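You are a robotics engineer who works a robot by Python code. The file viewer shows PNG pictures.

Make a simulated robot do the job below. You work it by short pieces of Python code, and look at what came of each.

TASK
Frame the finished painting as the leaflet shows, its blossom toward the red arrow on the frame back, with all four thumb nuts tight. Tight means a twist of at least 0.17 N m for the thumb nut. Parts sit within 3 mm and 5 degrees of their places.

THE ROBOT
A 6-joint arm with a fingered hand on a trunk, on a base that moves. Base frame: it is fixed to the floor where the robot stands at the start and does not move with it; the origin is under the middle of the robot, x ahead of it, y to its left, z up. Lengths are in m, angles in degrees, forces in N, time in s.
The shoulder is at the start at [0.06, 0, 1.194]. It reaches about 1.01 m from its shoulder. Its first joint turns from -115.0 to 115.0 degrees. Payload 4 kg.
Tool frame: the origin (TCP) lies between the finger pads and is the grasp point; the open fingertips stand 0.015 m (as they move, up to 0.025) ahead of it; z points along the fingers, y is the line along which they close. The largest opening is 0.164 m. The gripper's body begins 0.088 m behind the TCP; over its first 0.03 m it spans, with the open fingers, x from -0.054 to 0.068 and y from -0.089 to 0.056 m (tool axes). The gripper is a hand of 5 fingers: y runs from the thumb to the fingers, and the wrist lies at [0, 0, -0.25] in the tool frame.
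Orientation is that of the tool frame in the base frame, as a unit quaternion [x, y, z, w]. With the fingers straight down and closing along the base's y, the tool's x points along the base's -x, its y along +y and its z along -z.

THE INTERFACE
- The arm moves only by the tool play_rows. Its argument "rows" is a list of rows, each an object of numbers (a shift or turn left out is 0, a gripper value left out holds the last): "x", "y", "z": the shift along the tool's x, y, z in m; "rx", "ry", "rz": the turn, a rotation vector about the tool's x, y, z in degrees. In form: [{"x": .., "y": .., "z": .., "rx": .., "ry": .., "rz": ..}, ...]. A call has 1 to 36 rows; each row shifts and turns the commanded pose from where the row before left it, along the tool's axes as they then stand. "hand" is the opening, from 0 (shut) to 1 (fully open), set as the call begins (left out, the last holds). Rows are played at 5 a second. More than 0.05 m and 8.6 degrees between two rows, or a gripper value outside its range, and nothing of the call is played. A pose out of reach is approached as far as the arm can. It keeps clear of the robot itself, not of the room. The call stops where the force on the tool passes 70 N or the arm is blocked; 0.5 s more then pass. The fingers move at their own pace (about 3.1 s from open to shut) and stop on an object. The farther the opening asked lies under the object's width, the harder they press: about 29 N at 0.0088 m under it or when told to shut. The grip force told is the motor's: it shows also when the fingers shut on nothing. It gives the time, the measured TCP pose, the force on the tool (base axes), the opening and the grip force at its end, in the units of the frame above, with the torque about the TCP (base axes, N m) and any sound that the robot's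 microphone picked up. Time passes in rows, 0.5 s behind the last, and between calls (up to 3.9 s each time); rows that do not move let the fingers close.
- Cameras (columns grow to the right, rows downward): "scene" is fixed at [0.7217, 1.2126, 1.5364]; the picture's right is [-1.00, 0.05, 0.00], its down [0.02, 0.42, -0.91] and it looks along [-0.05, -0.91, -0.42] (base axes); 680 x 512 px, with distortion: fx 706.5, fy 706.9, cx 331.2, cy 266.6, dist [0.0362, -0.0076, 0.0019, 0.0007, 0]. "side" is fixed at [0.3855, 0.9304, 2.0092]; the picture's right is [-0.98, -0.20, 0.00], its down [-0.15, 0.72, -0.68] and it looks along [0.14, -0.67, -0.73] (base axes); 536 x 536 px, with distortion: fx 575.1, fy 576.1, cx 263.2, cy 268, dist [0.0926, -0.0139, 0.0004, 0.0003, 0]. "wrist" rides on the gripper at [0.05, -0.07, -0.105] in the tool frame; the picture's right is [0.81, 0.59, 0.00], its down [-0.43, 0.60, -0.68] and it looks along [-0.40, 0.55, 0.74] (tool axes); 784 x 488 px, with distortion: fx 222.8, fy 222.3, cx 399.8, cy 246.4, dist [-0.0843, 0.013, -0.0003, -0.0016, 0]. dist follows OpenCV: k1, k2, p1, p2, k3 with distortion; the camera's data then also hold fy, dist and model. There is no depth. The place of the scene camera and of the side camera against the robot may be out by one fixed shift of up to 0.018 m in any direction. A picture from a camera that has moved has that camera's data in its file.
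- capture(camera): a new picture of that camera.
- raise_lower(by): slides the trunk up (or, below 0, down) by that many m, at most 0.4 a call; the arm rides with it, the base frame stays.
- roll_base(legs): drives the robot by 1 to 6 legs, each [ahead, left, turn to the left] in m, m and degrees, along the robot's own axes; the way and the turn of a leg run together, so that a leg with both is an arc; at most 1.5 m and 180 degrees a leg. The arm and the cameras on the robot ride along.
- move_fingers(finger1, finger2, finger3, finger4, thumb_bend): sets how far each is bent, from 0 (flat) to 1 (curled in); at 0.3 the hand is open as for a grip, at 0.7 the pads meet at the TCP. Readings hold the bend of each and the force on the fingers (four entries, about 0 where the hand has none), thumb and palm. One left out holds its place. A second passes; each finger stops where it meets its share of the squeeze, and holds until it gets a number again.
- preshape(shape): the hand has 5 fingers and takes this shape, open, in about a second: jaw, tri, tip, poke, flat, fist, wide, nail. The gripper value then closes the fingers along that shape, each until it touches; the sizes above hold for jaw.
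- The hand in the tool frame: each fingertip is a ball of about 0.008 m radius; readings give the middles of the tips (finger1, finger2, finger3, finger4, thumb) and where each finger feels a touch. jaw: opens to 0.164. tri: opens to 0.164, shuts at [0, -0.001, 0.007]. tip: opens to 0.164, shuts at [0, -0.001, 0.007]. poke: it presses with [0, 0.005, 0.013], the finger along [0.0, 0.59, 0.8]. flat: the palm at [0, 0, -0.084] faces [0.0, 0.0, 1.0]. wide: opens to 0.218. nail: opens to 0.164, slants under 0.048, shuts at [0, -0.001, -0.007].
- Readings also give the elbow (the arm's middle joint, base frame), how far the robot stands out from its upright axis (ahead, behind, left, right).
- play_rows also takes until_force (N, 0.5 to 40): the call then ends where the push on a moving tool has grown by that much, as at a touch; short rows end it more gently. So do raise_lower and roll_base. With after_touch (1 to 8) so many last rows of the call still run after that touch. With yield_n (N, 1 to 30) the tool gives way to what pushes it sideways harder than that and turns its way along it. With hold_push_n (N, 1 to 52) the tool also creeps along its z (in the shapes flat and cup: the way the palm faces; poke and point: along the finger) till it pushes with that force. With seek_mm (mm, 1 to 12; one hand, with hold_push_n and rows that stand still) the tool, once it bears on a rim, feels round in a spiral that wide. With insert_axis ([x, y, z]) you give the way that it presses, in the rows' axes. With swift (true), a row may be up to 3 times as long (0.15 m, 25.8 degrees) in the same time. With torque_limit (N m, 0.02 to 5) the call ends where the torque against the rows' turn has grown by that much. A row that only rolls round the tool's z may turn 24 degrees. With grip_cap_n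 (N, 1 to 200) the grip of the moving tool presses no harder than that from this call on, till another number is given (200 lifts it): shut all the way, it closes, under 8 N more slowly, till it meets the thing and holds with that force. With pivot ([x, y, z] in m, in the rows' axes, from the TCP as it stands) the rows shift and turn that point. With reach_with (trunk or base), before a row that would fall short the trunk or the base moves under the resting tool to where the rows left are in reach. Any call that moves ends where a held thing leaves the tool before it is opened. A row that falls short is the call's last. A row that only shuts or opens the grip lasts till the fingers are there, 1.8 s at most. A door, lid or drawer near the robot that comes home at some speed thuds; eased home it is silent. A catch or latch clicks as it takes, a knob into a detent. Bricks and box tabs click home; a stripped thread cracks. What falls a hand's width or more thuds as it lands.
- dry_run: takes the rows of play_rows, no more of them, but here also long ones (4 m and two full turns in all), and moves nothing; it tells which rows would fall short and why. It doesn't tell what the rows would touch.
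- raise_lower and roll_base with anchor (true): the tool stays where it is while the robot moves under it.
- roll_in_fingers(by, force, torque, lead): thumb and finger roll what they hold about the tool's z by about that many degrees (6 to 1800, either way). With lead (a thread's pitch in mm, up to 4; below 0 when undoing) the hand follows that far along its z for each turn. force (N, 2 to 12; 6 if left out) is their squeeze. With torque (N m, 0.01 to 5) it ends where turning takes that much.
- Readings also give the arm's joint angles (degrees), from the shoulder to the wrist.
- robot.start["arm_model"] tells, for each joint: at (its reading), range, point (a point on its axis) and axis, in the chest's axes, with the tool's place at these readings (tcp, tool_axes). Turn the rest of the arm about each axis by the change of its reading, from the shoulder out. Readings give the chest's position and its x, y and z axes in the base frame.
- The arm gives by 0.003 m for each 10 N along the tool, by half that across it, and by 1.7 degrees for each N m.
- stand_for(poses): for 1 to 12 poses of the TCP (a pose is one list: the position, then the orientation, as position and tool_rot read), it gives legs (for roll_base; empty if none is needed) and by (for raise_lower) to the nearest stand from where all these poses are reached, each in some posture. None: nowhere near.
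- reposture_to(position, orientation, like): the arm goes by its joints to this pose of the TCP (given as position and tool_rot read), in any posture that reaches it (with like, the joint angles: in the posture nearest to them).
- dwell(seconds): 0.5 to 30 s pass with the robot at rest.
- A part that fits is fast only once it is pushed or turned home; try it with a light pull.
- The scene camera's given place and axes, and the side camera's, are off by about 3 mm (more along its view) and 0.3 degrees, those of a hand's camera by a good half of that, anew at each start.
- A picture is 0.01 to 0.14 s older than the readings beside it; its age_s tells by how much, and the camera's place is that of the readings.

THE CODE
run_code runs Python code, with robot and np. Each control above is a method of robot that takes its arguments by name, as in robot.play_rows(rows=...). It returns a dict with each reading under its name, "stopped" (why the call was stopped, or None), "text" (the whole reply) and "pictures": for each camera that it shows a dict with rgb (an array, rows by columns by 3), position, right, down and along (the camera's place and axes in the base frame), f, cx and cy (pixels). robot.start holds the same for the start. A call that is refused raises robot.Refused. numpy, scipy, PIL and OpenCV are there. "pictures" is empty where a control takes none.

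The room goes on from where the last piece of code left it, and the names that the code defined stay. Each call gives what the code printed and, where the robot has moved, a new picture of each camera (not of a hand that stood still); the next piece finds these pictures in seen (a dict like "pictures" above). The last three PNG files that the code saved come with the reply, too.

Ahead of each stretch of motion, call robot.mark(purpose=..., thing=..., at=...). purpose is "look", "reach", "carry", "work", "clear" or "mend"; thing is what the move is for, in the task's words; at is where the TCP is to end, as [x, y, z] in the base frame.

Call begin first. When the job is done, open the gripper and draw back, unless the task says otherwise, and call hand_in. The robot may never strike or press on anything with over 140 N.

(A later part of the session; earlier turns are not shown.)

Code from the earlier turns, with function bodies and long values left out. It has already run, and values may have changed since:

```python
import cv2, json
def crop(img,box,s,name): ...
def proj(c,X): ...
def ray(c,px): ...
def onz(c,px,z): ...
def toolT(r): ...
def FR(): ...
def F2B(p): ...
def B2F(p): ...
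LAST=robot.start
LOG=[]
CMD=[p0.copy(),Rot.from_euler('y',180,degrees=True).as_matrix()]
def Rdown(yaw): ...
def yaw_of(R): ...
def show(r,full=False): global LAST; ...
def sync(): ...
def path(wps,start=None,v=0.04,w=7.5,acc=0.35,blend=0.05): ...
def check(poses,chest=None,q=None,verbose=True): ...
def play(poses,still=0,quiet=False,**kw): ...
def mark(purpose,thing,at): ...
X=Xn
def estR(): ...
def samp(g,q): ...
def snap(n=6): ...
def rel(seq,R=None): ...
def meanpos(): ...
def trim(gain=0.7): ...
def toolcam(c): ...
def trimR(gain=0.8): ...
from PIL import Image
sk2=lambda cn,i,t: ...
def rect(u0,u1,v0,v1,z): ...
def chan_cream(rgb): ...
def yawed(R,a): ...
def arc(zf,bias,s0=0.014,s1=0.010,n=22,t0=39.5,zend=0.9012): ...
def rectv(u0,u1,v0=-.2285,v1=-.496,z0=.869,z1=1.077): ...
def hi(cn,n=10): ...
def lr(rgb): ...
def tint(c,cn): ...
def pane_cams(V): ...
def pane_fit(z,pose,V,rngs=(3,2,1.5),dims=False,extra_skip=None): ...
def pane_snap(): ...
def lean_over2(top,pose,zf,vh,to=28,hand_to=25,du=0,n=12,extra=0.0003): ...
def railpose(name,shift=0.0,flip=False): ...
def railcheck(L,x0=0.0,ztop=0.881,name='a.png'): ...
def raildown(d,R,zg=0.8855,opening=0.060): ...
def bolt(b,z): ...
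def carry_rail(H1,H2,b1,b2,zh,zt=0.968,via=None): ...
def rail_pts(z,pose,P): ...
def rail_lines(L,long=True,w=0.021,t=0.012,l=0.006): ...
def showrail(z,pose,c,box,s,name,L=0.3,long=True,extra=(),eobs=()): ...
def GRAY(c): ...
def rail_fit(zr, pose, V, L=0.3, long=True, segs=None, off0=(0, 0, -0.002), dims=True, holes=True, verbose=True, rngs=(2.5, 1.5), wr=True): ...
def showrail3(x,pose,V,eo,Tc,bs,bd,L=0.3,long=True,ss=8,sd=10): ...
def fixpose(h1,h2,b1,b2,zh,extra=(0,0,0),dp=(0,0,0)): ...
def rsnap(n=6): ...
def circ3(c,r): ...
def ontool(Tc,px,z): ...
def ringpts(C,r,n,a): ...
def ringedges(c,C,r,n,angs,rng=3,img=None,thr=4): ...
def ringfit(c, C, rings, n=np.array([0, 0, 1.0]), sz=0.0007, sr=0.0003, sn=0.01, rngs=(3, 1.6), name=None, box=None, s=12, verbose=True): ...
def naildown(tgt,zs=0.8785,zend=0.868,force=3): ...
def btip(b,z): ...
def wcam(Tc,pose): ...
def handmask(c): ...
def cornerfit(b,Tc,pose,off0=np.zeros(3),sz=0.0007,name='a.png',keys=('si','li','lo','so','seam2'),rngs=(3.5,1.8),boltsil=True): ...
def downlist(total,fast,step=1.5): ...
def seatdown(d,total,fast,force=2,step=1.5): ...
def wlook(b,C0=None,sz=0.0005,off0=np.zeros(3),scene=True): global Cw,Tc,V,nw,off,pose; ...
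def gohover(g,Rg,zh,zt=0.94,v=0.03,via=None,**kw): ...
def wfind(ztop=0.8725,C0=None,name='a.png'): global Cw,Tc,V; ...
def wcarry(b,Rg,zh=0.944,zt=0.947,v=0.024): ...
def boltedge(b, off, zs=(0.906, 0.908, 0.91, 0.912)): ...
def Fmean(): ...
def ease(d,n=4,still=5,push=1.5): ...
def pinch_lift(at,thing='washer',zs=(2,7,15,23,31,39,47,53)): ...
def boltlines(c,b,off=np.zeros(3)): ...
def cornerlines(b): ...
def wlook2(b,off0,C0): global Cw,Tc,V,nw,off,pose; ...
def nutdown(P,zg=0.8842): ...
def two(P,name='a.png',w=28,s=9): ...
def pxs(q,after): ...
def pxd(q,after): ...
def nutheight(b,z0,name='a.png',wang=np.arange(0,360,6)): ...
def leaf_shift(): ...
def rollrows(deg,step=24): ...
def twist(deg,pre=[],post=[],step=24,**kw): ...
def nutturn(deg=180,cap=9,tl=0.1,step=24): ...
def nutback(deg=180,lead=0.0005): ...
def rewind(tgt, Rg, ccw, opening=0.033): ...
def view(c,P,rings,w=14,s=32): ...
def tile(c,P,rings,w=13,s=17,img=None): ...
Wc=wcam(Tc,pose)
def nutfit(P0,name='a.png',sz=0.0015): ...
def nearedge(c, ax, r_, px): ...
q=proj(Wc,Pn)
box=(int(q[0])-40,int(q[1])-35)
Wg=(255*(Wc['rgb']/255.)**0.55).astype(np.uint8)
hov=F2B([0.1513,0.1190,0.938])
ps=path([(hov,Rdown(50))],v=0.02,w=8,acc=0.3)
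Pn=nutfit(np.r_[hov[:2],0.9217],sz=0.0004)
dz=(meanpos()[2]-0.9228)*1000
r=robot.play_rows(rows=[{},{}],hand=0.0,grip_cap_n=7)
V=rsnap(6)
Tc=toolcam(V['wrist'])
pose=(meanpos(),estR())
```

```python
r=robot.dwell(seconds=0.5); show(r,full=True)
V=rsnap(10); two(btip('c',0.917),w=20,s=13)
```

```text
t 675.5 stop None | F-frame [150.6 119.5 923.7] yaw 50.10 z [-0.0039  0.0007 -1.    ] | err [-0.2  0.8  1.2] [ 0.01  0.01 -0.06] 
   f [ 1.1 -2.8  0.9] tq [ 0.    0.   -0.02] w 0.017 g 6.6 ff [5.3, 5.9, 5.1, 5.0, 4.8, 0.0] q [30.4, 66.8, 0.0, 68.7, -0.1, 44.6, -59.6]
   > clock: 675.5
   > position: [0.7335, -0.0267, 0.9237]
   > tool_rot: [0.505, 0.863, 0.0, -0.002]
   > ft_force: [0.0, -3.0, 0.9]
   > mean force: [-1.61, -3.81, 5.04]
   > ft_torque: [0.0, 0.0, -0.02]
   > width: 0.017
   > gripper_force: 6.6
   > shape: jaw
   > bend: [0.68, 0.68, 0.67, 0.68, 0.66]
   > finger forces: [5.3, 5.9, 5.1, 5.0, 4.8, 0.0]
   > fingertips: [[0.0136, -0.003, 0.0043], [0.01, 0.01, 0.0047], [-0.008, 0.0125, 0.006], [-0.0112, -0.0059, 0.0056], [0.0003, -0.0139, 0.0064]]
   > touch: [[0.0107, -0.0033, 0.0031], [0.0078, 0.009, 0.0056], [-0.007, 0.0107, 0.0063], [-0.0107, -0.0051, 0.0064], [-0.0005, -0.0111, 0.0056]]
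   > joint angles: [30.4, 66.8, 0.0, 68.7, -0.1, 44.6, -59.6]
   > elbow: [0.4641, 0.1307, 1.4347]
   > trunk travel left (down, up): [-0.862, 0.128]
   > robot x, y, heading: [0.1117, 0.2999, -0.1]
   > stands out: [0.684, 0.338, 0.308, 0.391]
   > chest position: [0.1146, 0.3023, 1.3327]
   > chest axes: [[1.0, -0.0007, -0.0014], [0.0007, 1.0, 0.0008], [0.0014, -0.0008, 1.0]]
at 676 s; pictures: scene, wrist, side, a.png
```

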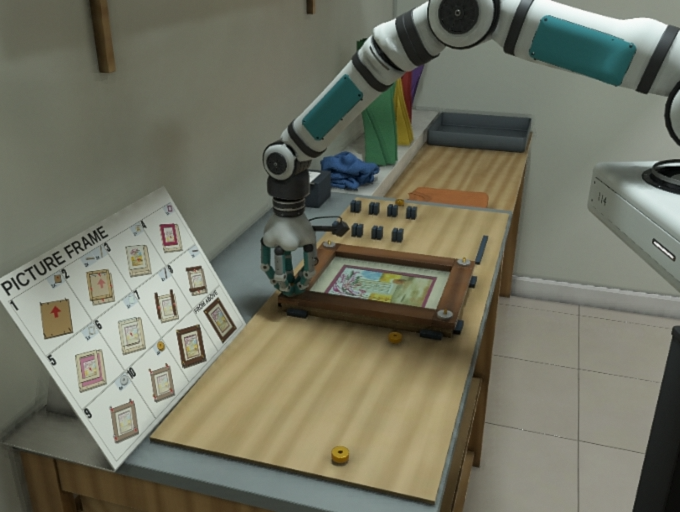

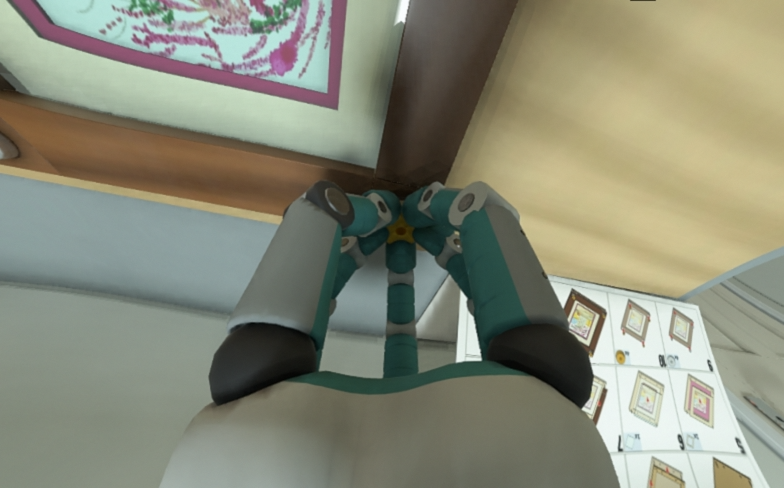

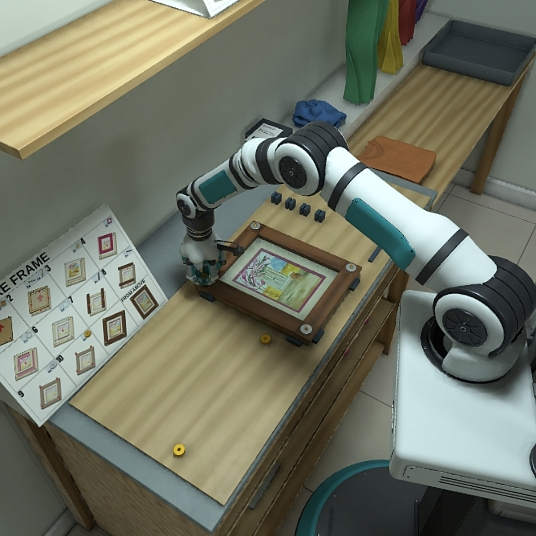

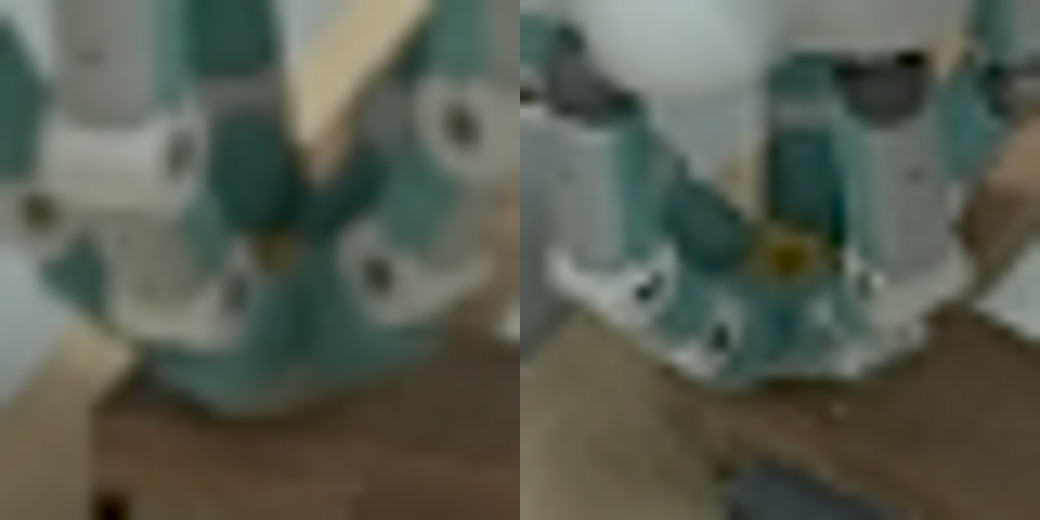

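```python
def tz(r): return (np.array(r['ft_torque'])@FR())[2]
r=twist(40,step=4,torque_limit=0.24)
for i in range(3):
    r=robot.dwell(seconds=0.5); show(r)
```

```text
t 679.3 stop None | F-frame [152.2 119.7 924.2] yaw 10.05 z [-0.0017  0.001  -1.    ] | err [1.5 0.2 0.5] [ -0.1   -0.09 -40.04] 
   f [ 1.1 -1.4  3.2] tq [-0.046  0.122  0.04 ] w 0.0162 g 6.9 ff [0.0, 0.0, 0.0, 0.0, 0.0, 0.0] q [30.5, 66.9, 0.0, 68.4, 0.1, 44.8, -20.0]
   > joints allow a turn about the tool's z of: [190.0, -150.0]
t 679.8 stop None | F-frame [151.5 120.  924.7] yaw 10.22 z [-0.0052  0.003  -1.    ] | err [0.9 0.4 1. ] [ -0.06   0.14 -39.88] 
   f [ 1.2  1.3 11.1] tq [-0.034  0.062  0.12 ] w 0.0161 g 7.0 ff [2.6, 2.4, 4.6, 6.3, 4.5, 0.0] q [30.4, 67.0, 0.0, 68.4, 0.1, 44.9, -20.0]
   > mean force: [1.22, -0.53, 6.87]
   > touch: [[0.0079, -0.0019, 0.0041], [0.0062, 0.0072, 0.0037], [-0.0048, 0.0105, 0.0051], [-0.0141, -0.0027, 0.0057], [0.0005, -0.0128, 0.0061]]
t 680.4 stop None | F-frame [151.5 120.  924.6] yaw 10.30 z [-0.0042  0.0047 -1.    ] | err [0.9 0.4 0.9] [  0.06   0.12 -39.79] 
   f [ 2.  -0.6  1. ] tq [-0.004  0.095  0.   ] w 0.0157 g 7.2 ff [4.0, 3.4, 5.4, 6.7, 6.7, 0.0] q [30.5, 66.7, 0.0, 68.7, 0.2, 44.6, -20.2]
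   > mean force: [0.76, -0.62, 9.46]
   > touch: [[0.0082, -0.002, 0.0036], [0.006, 0.0071, 0.0042], [-0.0038, 0.0099, 0.0051], [-0.0134, -0.003, 0.0069], [-0.0005, -0.0121, 0.0062]]
t 681.0 stop None | F-frame [149.3 119.1 924.8] yaw 10.22 z [-0.0042  0.0047 -1.    ] | err [-1.3 -0.4  1.1] [  0.06   0.12 -39.88] 
   f [-0.   0.1 13.1] tq [0.015 0.016 0.05 ] w 0.0155 g 6.9 ff [2.3, 2.3, 3.9, 6.1, 5.0, 0.1] q [30.4, 66.9, 0.0, 68.5, 0.1, 44.8, -20.1]
   > mean force: [0.75, -0.73, 7.99]
   > touch: [[0.0098, -0.001, 0.0048], [0.0063, 0.0068, 0.0044], [-0.0031, 0.01, 0.0048], [-0.0137, -0.0029, 0.0073], [-0.0007, -0.0133, 0.007]]
at 681 s; pictures: scene, wrist, side
```

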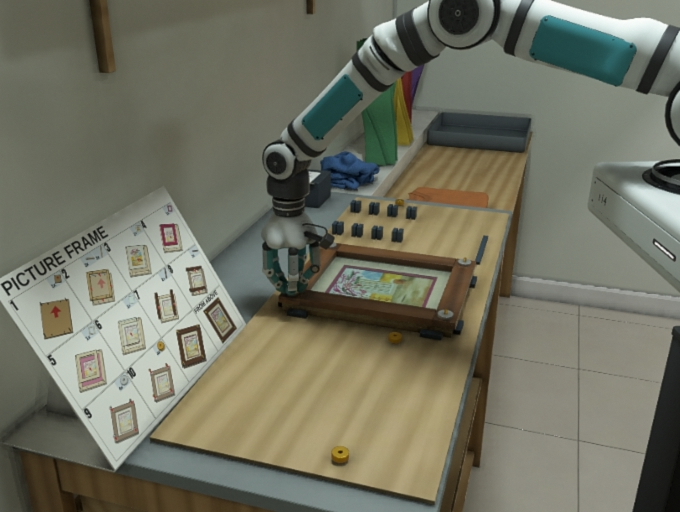

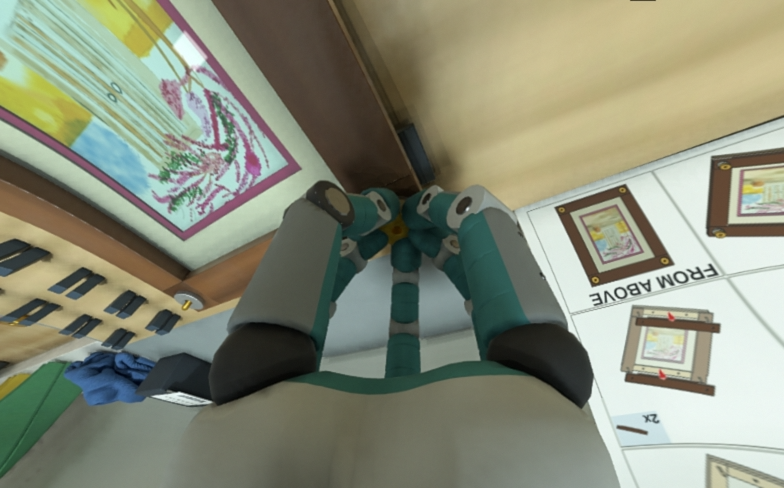

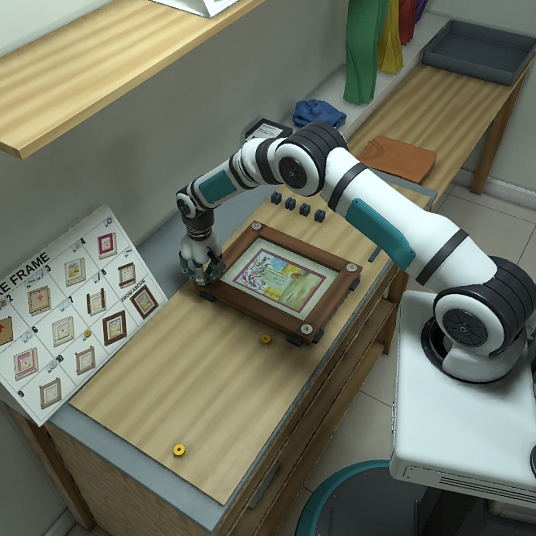

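```python
r=robot.play_rows(rows=[{}],hand=0.038/0.164); sync(); show(r)
PICS=[]
def look(z0=0.9217,name='a.png',sz=0.0015):
    global V,Tc,pose,Wc
    V=snap(10); Tc=toolcam(V['wrist']); pose=(meanpos(),estR()); Wc=wcam(Tc,pose)
    im=Wc['rgb'].astype(np.float32); q0=proj(Wc,np.r_[pose[0][:2],z0]); x0,y0=int(q0[0]),int(q0[1])
    sub=cv2.GaussianBlur(im.sum(2),(0,0),2.2)[y0-9:y0+10,x0-9:x0+10]; iy,ix=np.unravel_index(np.argmin(sub),sub.shape)
    P=nutfit(onz(Wc,(x0-9+ix,y0-9+iy),z0),name=None,sz=sz)
    # rectified top face and 12-fold phase of its outline
    s=24; g=(np.arange(-17*s,17*s)+.5)/s/1000; U,W_=np.meshgrid(g,g)
    pts=P+np.stack([-W_,-U,0*U],-1).reshape(-1,3)@FR().T
    q=proj(Wc,pts).astype(np.float32).reshape(len(g),len(g),2)
    rect=cv2.remap(Wc['rgb'].astype(np.uint8),q[...,0],q[...,1],cv2.INTER_CUBIC)
    Image.fromarray((255*(rect/255.)**0.6).astype(np.uint8)).save(name)
    A=np.radians(np.arange(0,360,2.)); rr=np.arange(10.3,14.3,0.05)/1000; R_=[];Wt=[]
    Y=(im[...,0]+im[...,1])/2-im[...,2]
    for a in A:
        d=FR()@np.array([np.cos(a),np.sin(a),0]); v=samp(Y,proj(Wc,P+rr[:,None]*d)); gr=-np.convolve(np.gradient(v),np.ones(9)/9,'same'); gr[:5]=0; gr[-5:]=0
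        w=np.clip(gr-0.5*gr.max(),0,None); R_.append((w*rr).sum()/max(w.sum(),1e-9)); Wt.append(gr.max())
    R_=np.array(R_)*1000; Wt=np.array(Wt); ok=(Wt>0.45*np.percentile(Wt,85))&(abs(R_-12.25)<0.9)
    B=np.stack([np.ones_like(A),np.cos(A),np.sin(A),np.cos(2*A),np.sin(2*A),np.cos(12*A),np.sin(12*A)],1)
    x=np.linalg.lstsq(B[ok],R_[ok],rcond=None)[0]; ph=np.degrees(np.arctan2(x[6],x[5]))/12%30
    print('corner phase %.1f amp %.2f n %d res %.2f'%(ph,np.hypot(x[5],x[6]),ok.sum(),np.std(R_[ok]-B[ok]@x)))
    PICS.append((LAST['clock'],Wc,P,ph)); return P,ph
P,ph=look()
crop((255*(Wc['rgb']/255.)**0.6).astype(np.uint8),(350,175,460,285),9,'b.png')
```

```text
t 685.0 stop None | F-frame [151.  119.5 922.7] yaw 10.22 z [-0.0042  0.0047 -1.    ] | err [ 1.7  0.3 -2.1] [0. 0. 0.] 
   f [-0.2  0.9  0.1] tq [ 0.001 -0.032  0.01 ] w 0.0381 g 0.0 ff [0.0, 0.1, 0.0, 0.0, 0.1, 0.1] q [30.5, 67.0, 0.0, 68.7, 0.2, 44.6, -20.2]
   > mean force: [-0.2, -0.23, 3.21]
   > joints allow a turn about the tool's z of: [190.0, -150.0]
nut top [148.49 118.18 922.3 ] [12.27  3.18] TCP [150.96 119.02 922.46]
corner phase 1.1 amp 0.12 n 123 res 0.14
at 685 s; pictures: scene, wrist, side, a.png, b.png
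```

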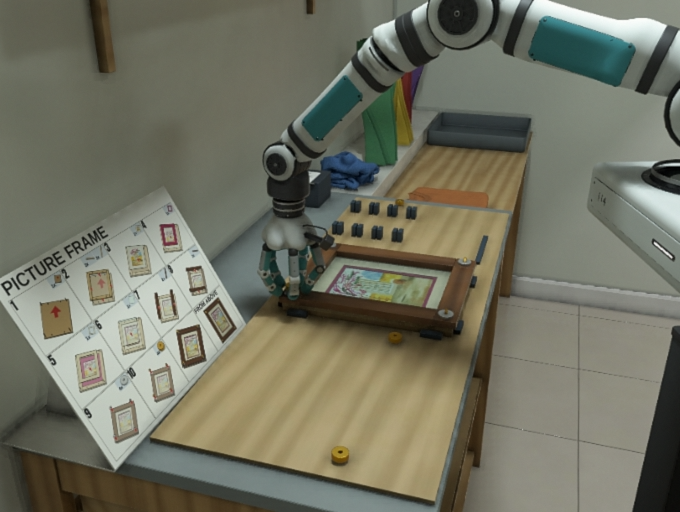

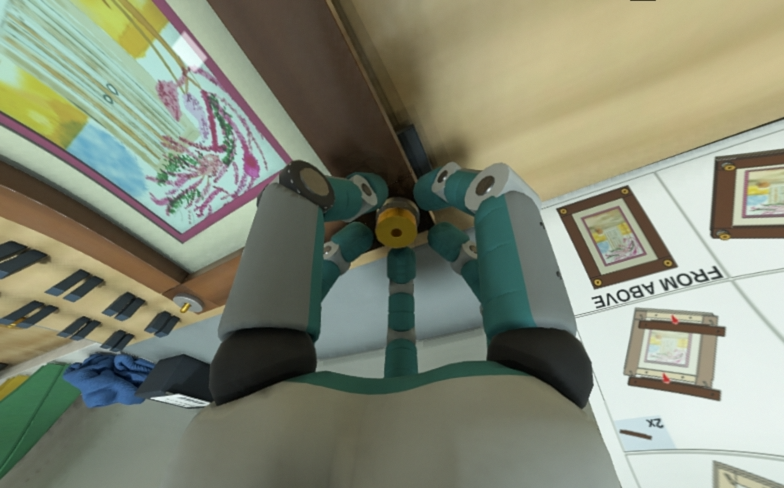

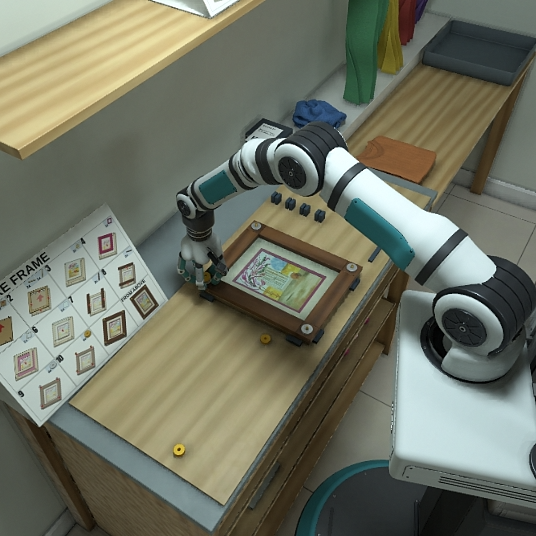

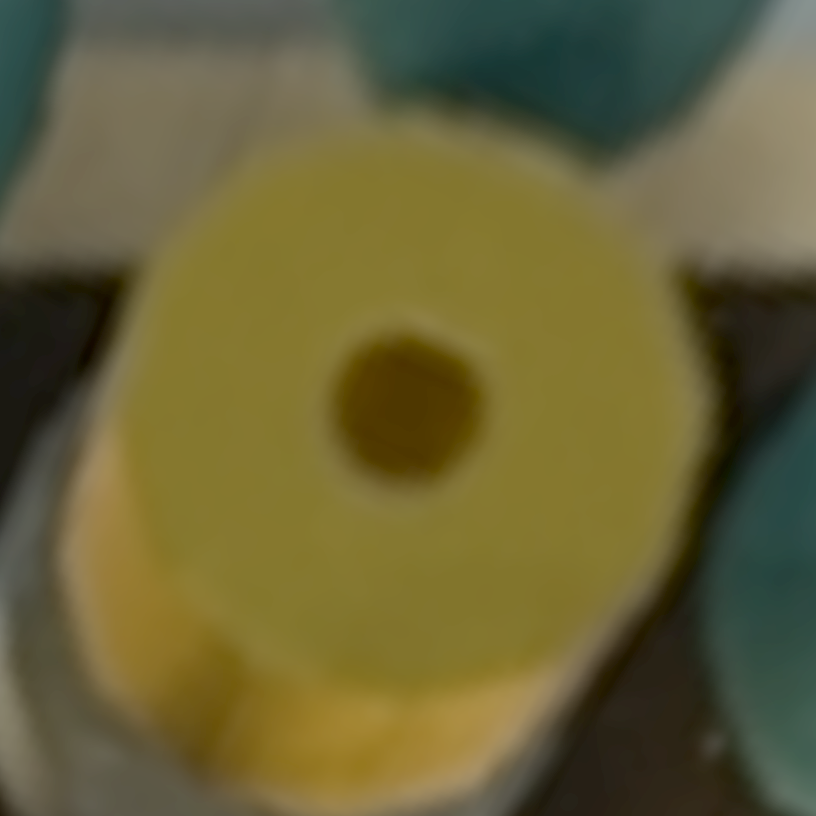

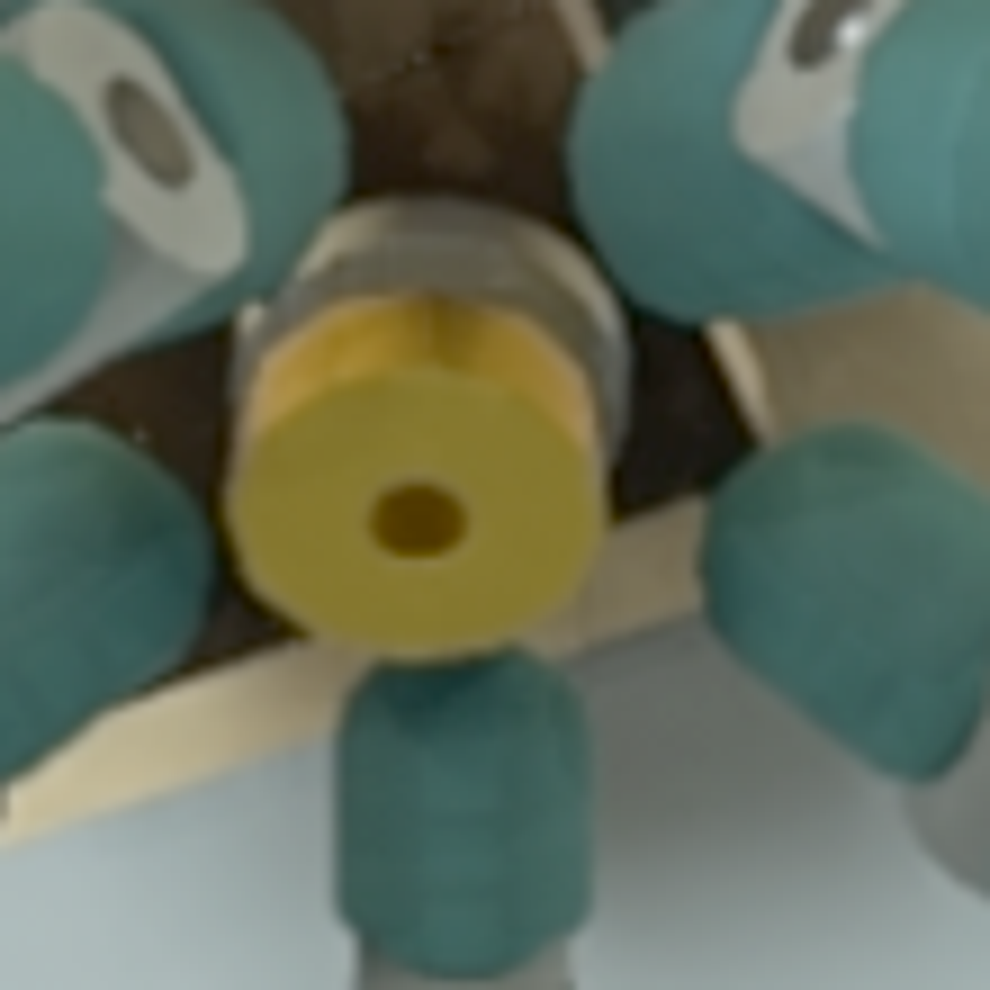

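```python
CMD[0]=meanpos(); CMD[1]=estR()
r=play(rel([(-1.0,-0.3,0.3),(-2.0,-0.6,0.6)]))
def rd(r):
    ft=np.array(r['fingertips']); print(r['clock'],'w',r['width'],'g',r['gripper_force'],'ff',r['finger forces'][:5],'r',np.round(np.hypot(ft[:,0],ft[:,1])*1000,1),'z',np.round(ft[:,2].mean()*1000,1),'F',np.round(np.array(r['ft_force'])@FR(),1),'mean',np.round(Fmean(),1) if Fmean() is not None else None,'tz %.2f'%tz(r),'TCP',np.round(B2F(toolT(r)[0])*1000,1),'yaw %.1f'%yaw_of(toolT(r)[1]))
def quiet(r):
    global LAST
    LAST=r; LOG.append({k:v for k,v in r.items() if k!='pictures'}); rd(r)
    if r['stopped']: print('   STOP',r['stopped'])
    for l in r['text'].split('\n'):
        if 'sound' in l or 'heard' in l: print('   ',l)
    return r
r=quiet(robot.play_rows(rows=[{},{}],hand=0.0225/0.164,grip_cap_n=200))
for i in range(3): r=quiet(robot.dwell(seconds=0.5))
print(r.get('touch'))
```

```text
t 685.7 stop None | F-frame [149.  119.9 923.6] yaw 10.22 z [-0.0042  0.0047 -1.    ] | err [0.  1.5 0.5] [ 0.04 -0.07 -0.04] 
   f [ 0.6 -0.2 -0.1] tq [-0.019 -0.007  0.   ] w 0.038 g 0.1 ff [0.0, 0.1, 0.0, 0.1, 0.1, 0.0] q [30.5, 66.6, 0.0, 69.3, 0.2, 44.4, -20.2]
   > joints allow a turn about the tool's z of: [190.0, -150.0]
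687.0 w 0.0252 g 6.2 ff [3.3, 3.0, 4.3, 4.4, 4.8] r [16.9 17.5 18.8 19.9 17.2] z 4.4 F [-0.1 -2.2  0.1] mean [-0.1 -0.8  0.2] tz 0.00 TCP [149.4 119.2 921.4] yaw 10.2
687.5 w 0.0254 g 8.3 ff [3.0, 2.9, 4.3, 4.6, 4.9] r [16.9 17.5 18.8 19.9 17.2] z 4.4 F [-0.5 -2.   1.1] mean [-1.  -2.2  0.3] tz -0.01 TCP [149.5 119.2 921.4] yaw 10.3
688.0 w 0.0257 g 7.2 ff [3.6, 3.7, 4.4, 5.9, 4.9] r [16.9 16.1 18.8 18.8 17.2] z 4.5 F [ 0.2 -1.9 -0.1] mean [-0.4 -1.7 -0.4] tz 0.02 TCP [149.7 119.3 921.2] yaw 10.3
688.5 w 0.0248 g 5.8 ff [2.7, 2.4, 4.0, 4.3, 4.0] r [16.2 17.5 18.9 19.5 18.2] z 5.0 F [-0.7 -1.1 -0.3] mean [-0.2 -1.8 -0.4] tz 0.02 TCP [149.7 119.3 921.6] yaw 10.3
[[0.01, -0.0046, 0.0052], [0.0063, 0.0079, 0.0039], [-0.0071, 0.0119, 0.0049], [-0.0128, -0.0049, 0.0063], [0.0004, -0.0118, 0.0055]]
at 689 s; pictures: scene, wrist, side
```

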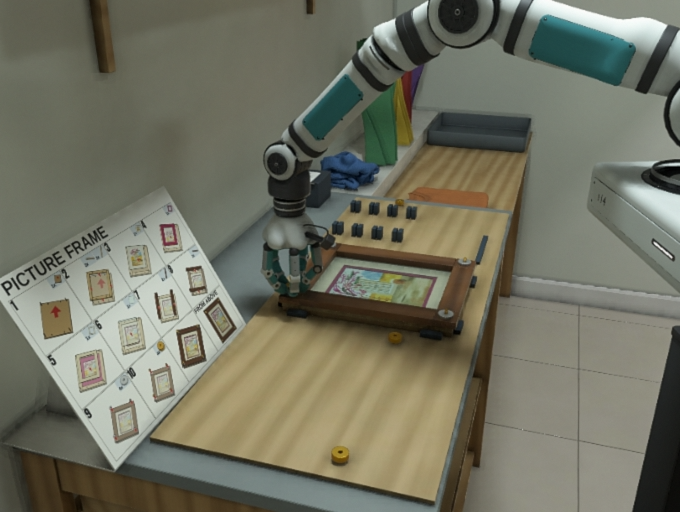

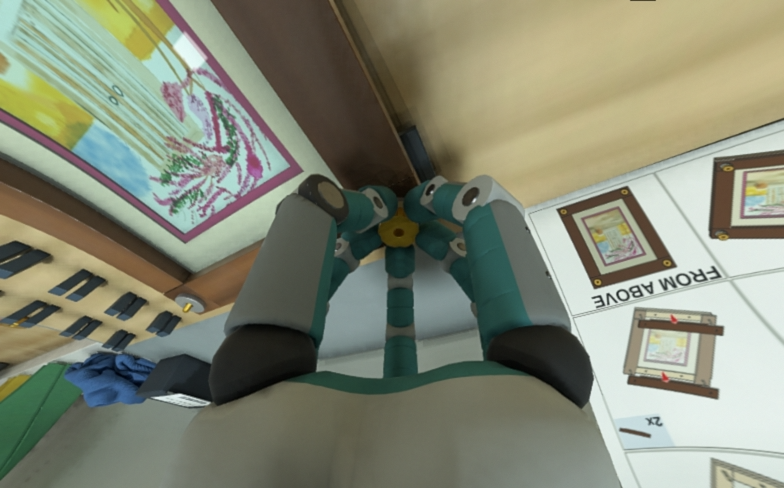

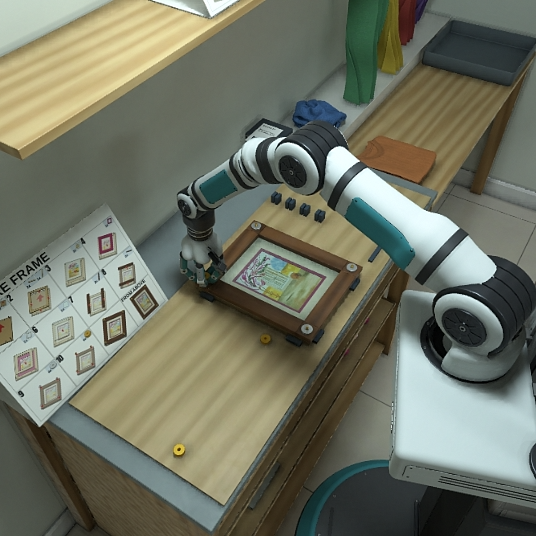

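```python
r=quiet(robot.play_rows(rows=rollrows(24,3),torque_limit=0.22)); print(r.get('touch'))
r=quiet(robot.dwell(seconds=0.5))
V=snap(6); crop((255*(V['wrist']['rgb']/255.)**0.6).astype(np.uint8),(350,175,460,285),9,'b.png')
```

```text
690.7 w 0.0259 g 10.4 ff [5.1, 8.7, 8.3, 6.3, 9.0] r [16.5 17.2 18.6 18.2 16.9] z 4.2 F [-0.9  0.4  0.7] mean None tz 0.25 TCP [148.4 118.9 922.5] yaw -6.8
   STOP stopped in row 7: the torque grew by the amount asked; the commanded pose is now the measured one
[[0.0091, -0.0036, 0.0035], [0.0069, 0.0099, 0.0044], [-0.0072, 0.0113, 0.0041], [-0.0128, -0.0027, 0.0047], [0.001, -0.0107, 0.0046]]
691.2 w 0.026 g 11.3 ff [5.0, 9.5, 8.6, 6.9, 9.1] r [15.5 17.2 18.9 18.2 16.9] z 4.3 F [-0.5  1.   0.5] mean [-0.1  1.   0.5] tz 0.26 TCP [148.4 118.9 922.4] yaw -6.8
at 691 s; pictures: scene, wrist, side, b.png
```

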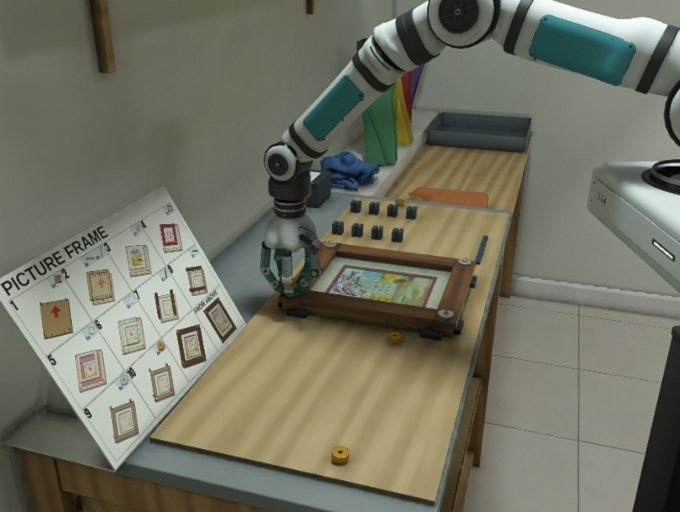

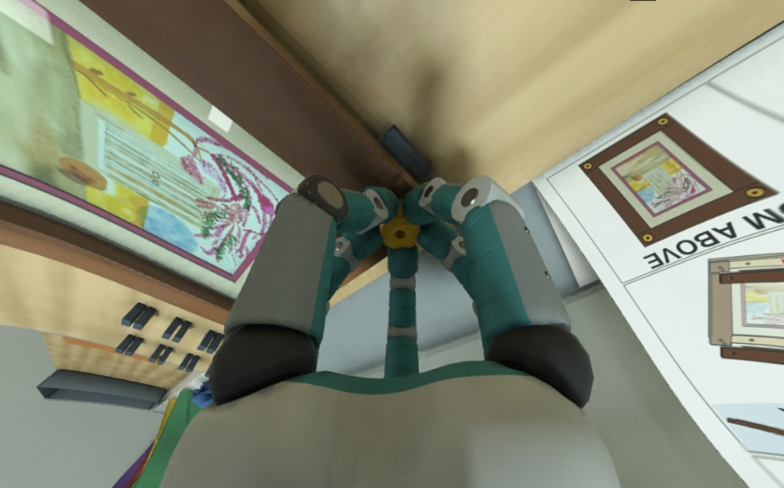

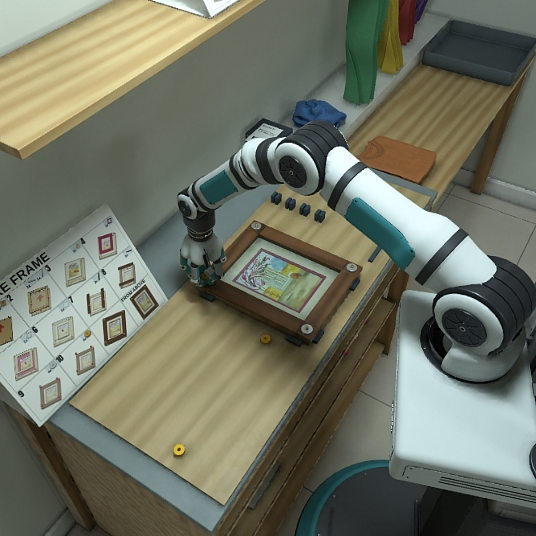

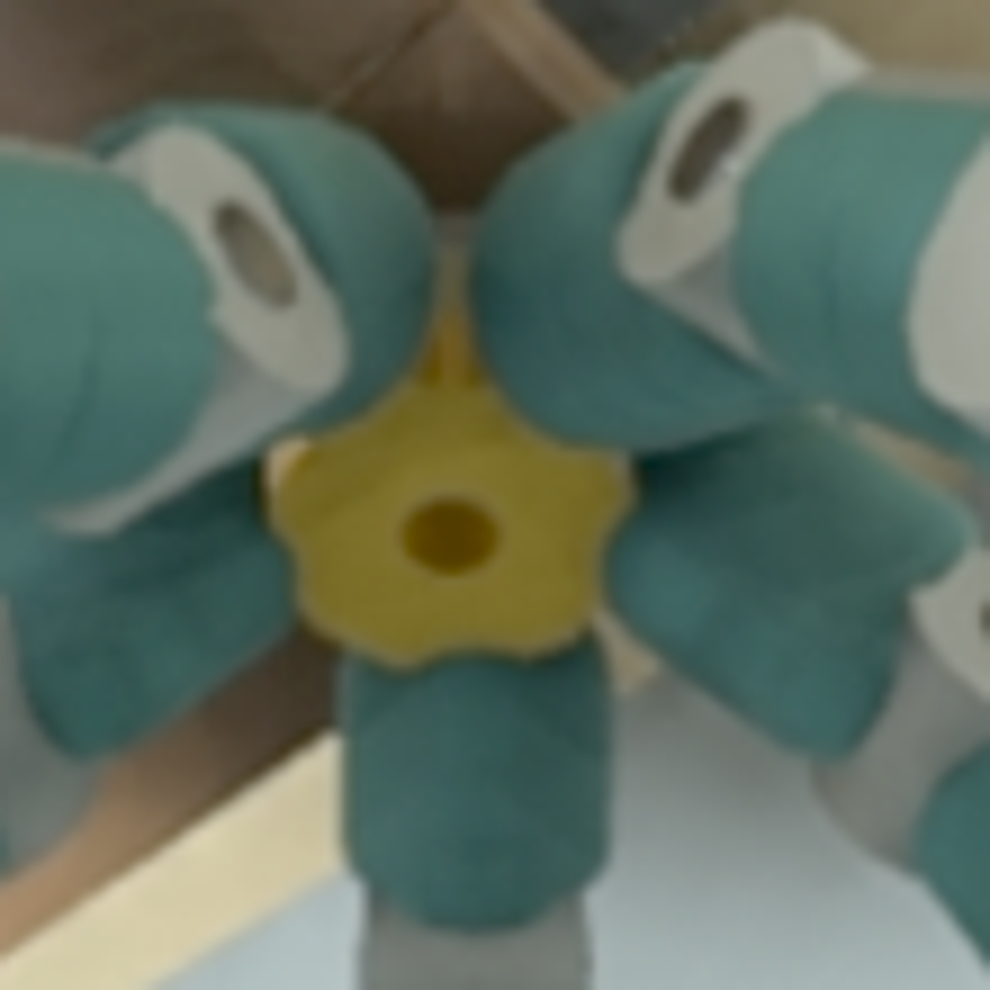

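```python
mark('clear','thumb nut',F2B([0.149,0.119,0.950]))
r=quiet(robot.play_rows(rows=[{}],hand=0.038/0.164)); sync()
P,ph=look(); leaf_shift() if False else None
crop((255*(Wc['rgb']/255.)**0.6).astype(np.uint8),(350,175,460,285),9,'b.png')
print({k:np.round(v,4) for k,v in X.items() if k.startswith('N')})
```

```text
692.7 w 0.0374 g 0.2 ff [0.1, 0.0, 0.1, 0.1, 0.0] r [26.9 27.2 26.  26.1 26.6] z 6.8 F [-0.2  0.2 -0.4] mean [-0.  -0.1  0.4] tz -0.02 TCP [148.2 119.2 922.4] yaw -7.1
nut top [149.43 118.57 922.15] [12.26  3.23] TCP [149.04 118.64 922.71]
corner phase 29.0 amp 0.09 n 124 res 0.08
{'N1': array([0.8042, 0.3745, 0.8805]), 'N2': array([0.6662, 0.4174, 0.8805]), 'N3': array([0.5476, 0.1078, 0.8805]), 'N4': array([ 0.4387, -0.604 ,  0.8805])}
at 693 s; pictures: scene, wrist, side, a.png, b.png
```

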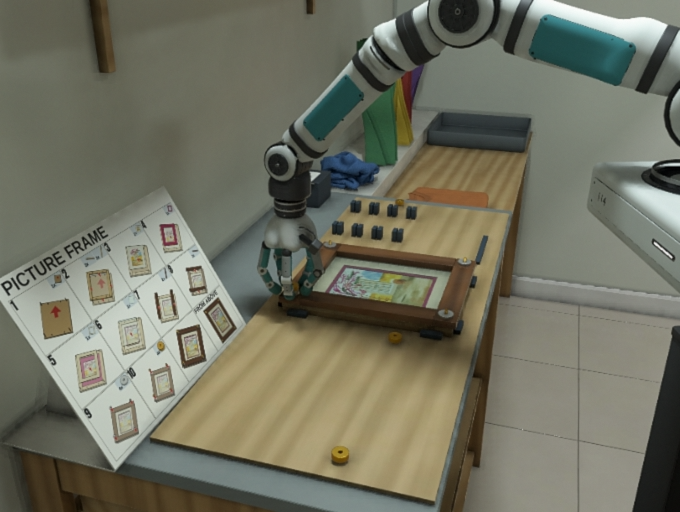

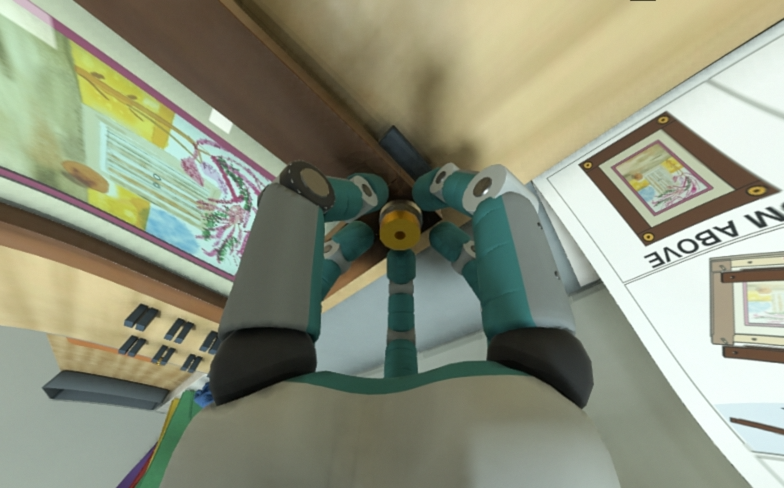

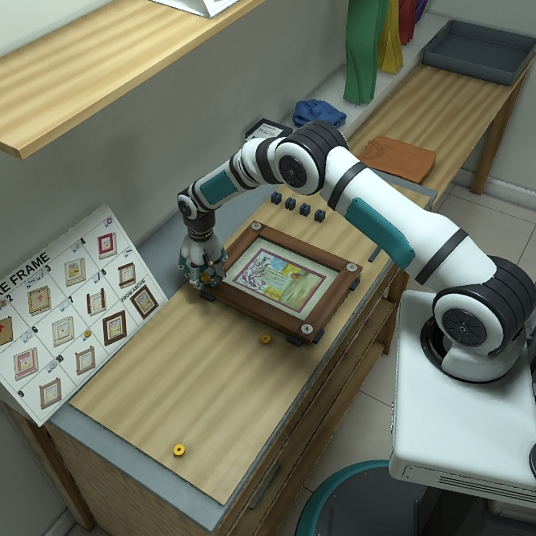

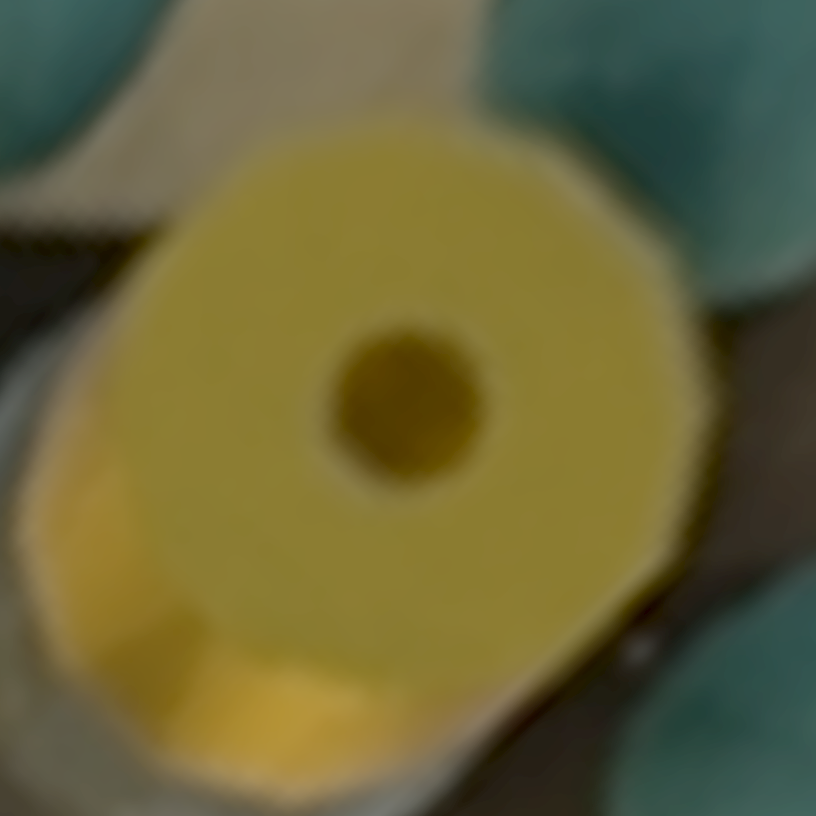

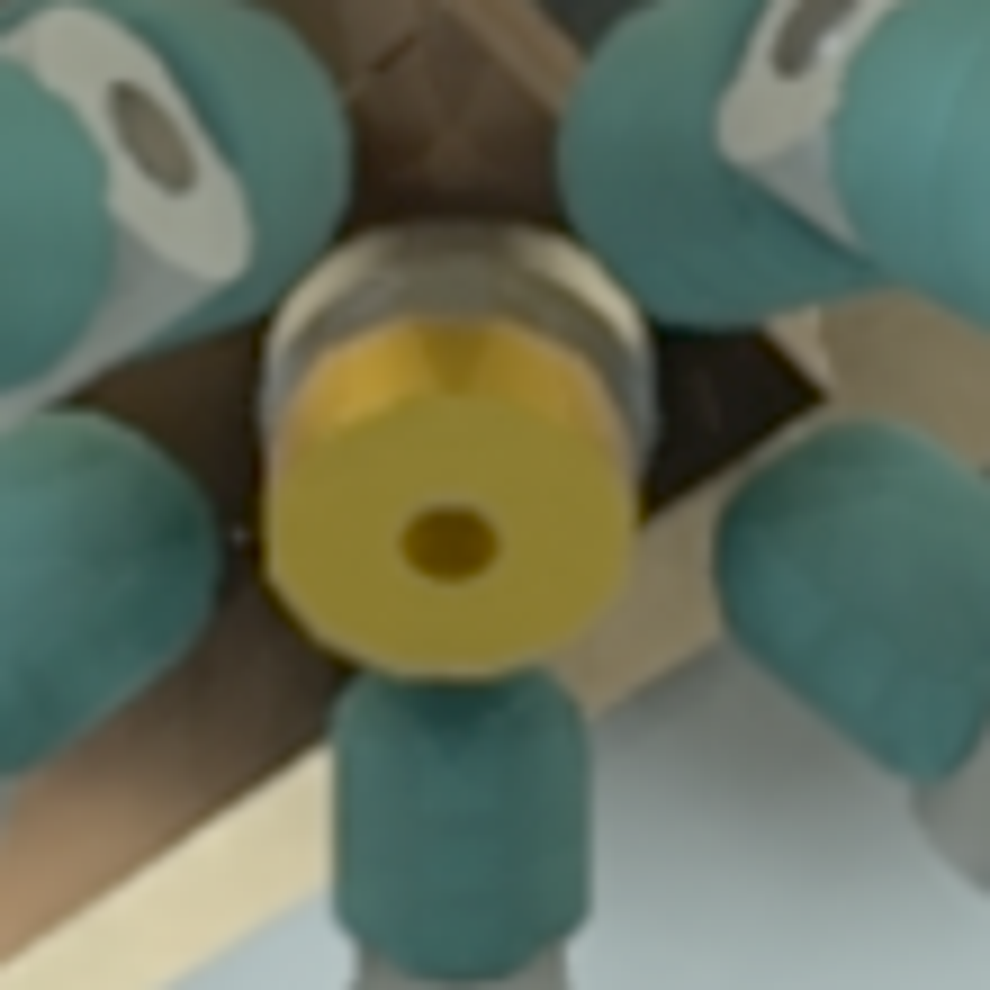

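```python
for nm,p in (('N2',F2B([-0.068,0.510,0.885])),('N2h',F2B([-0.068,0.510,0.95])),('d hi',btip('d',0.973)),('d',btip('d',0.922)),('N3',F2B([-0.071,0.179,0.885])),('b hi',btip('b',0.973)),('b',btip('b',0.922))):
    out=[]
    for y in (0,90):
        Q,E=check([(p,Rdown(y))],verbose=False); out.append(np.round(Q[0]))
    print(nm,out)
```

```text
N2 [array([-13.,  57.,   0., 101.,  -0.,  22.,  34.]), array([-13.,  57.,   0., 101.,  -0.,  22., -56.])]
N2h [array([-13.,  48.,   0., 105.,  -0.,  27.,  34.]), array([-13.,  48.,   0., 105.,  -0.,  27., -56.])]
d hi [array([ 38.,  33.,   0., 134.,   0.,  13., -18.]), array([  38.,   33.,    0.,  134.,    0.,   13., -108.])]
d [array([ 38.,  42.,   0., 131.,   0.,   7., -18.]), array([  38.,   42.,    0.,  131.,    0.,    7., -108.])]
N3 [array([ 27.,  51.,   0., 117.,   0.,  12.,  -7.]), array([ 27.,  51.,   0., 117.,   0.,  12., -97.])]
b hi [array([ 67.,  43.,   0., 111.,   0.,  27., -46.]), array([  67.,   43.,    0.,  111.,    0.,   27., -136.])]
b [array([ 67.,  50.,   0., 108.,   0.,  22., -46.]), array([  67.,   50.,    0.,  108.,    0.,   22., -136.])]
at 693 s; pictures: none, as the robot has not moved
```

```python
CMD[0]=meanpos(); CMD[1]=estR()
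g=F2B([-0.0680,0.5100,0.8845]); mark('reach','thumb nut',g)
r=gohover(g,Rdown(65),0.908,zt=0.952,v=0.032,hand=0.040/0.164)
P2,ph=look(z0=0.881,sz=0.003)
crop((255*(Wc['rgb']/255.)**0.6).astype(np.uint8),(350,160,460,270),9,'b.png')
```

```text
ik: maxerr 0.000 min [-13.  47.   0.  70.  -0.  24. -31.] max [ 30.  65.   0. 106.   0.  45.  -3.] step [4. 3. 0. 5. 0. 3. 3.] n 24
t 698.6 stop None | F-frame [-67.8 509.7 906.8] yaw 64.76 z [ 0.0039 -0.0022 -1.    ] | err [ 0.2 -0.3 -1.2] [-0.12 -0.22 -0.24] 
   f [ 0.1 -0.4  0.2] tq [ 0.    0.   -0.02] w 0.0401 g 0.0 ff [0.1, 0.0, 0.1, 0.0, 0.0, 0.0] q [-12.8, 53.5, 0.0, 102.6, -0.2, 23.7, -31.0]
   > joints allow a turn about the tool's z of: [200.0, -140.0]
nut top [-69.87 509.13 881.76] [12.25  3.21] TCP [-67.21 509.83 906.73]
corner phase 22.1 amp 0.09 n 126 res 0.10
at 699 s; pictures: scene, wrist, side, a.png, b.png
```

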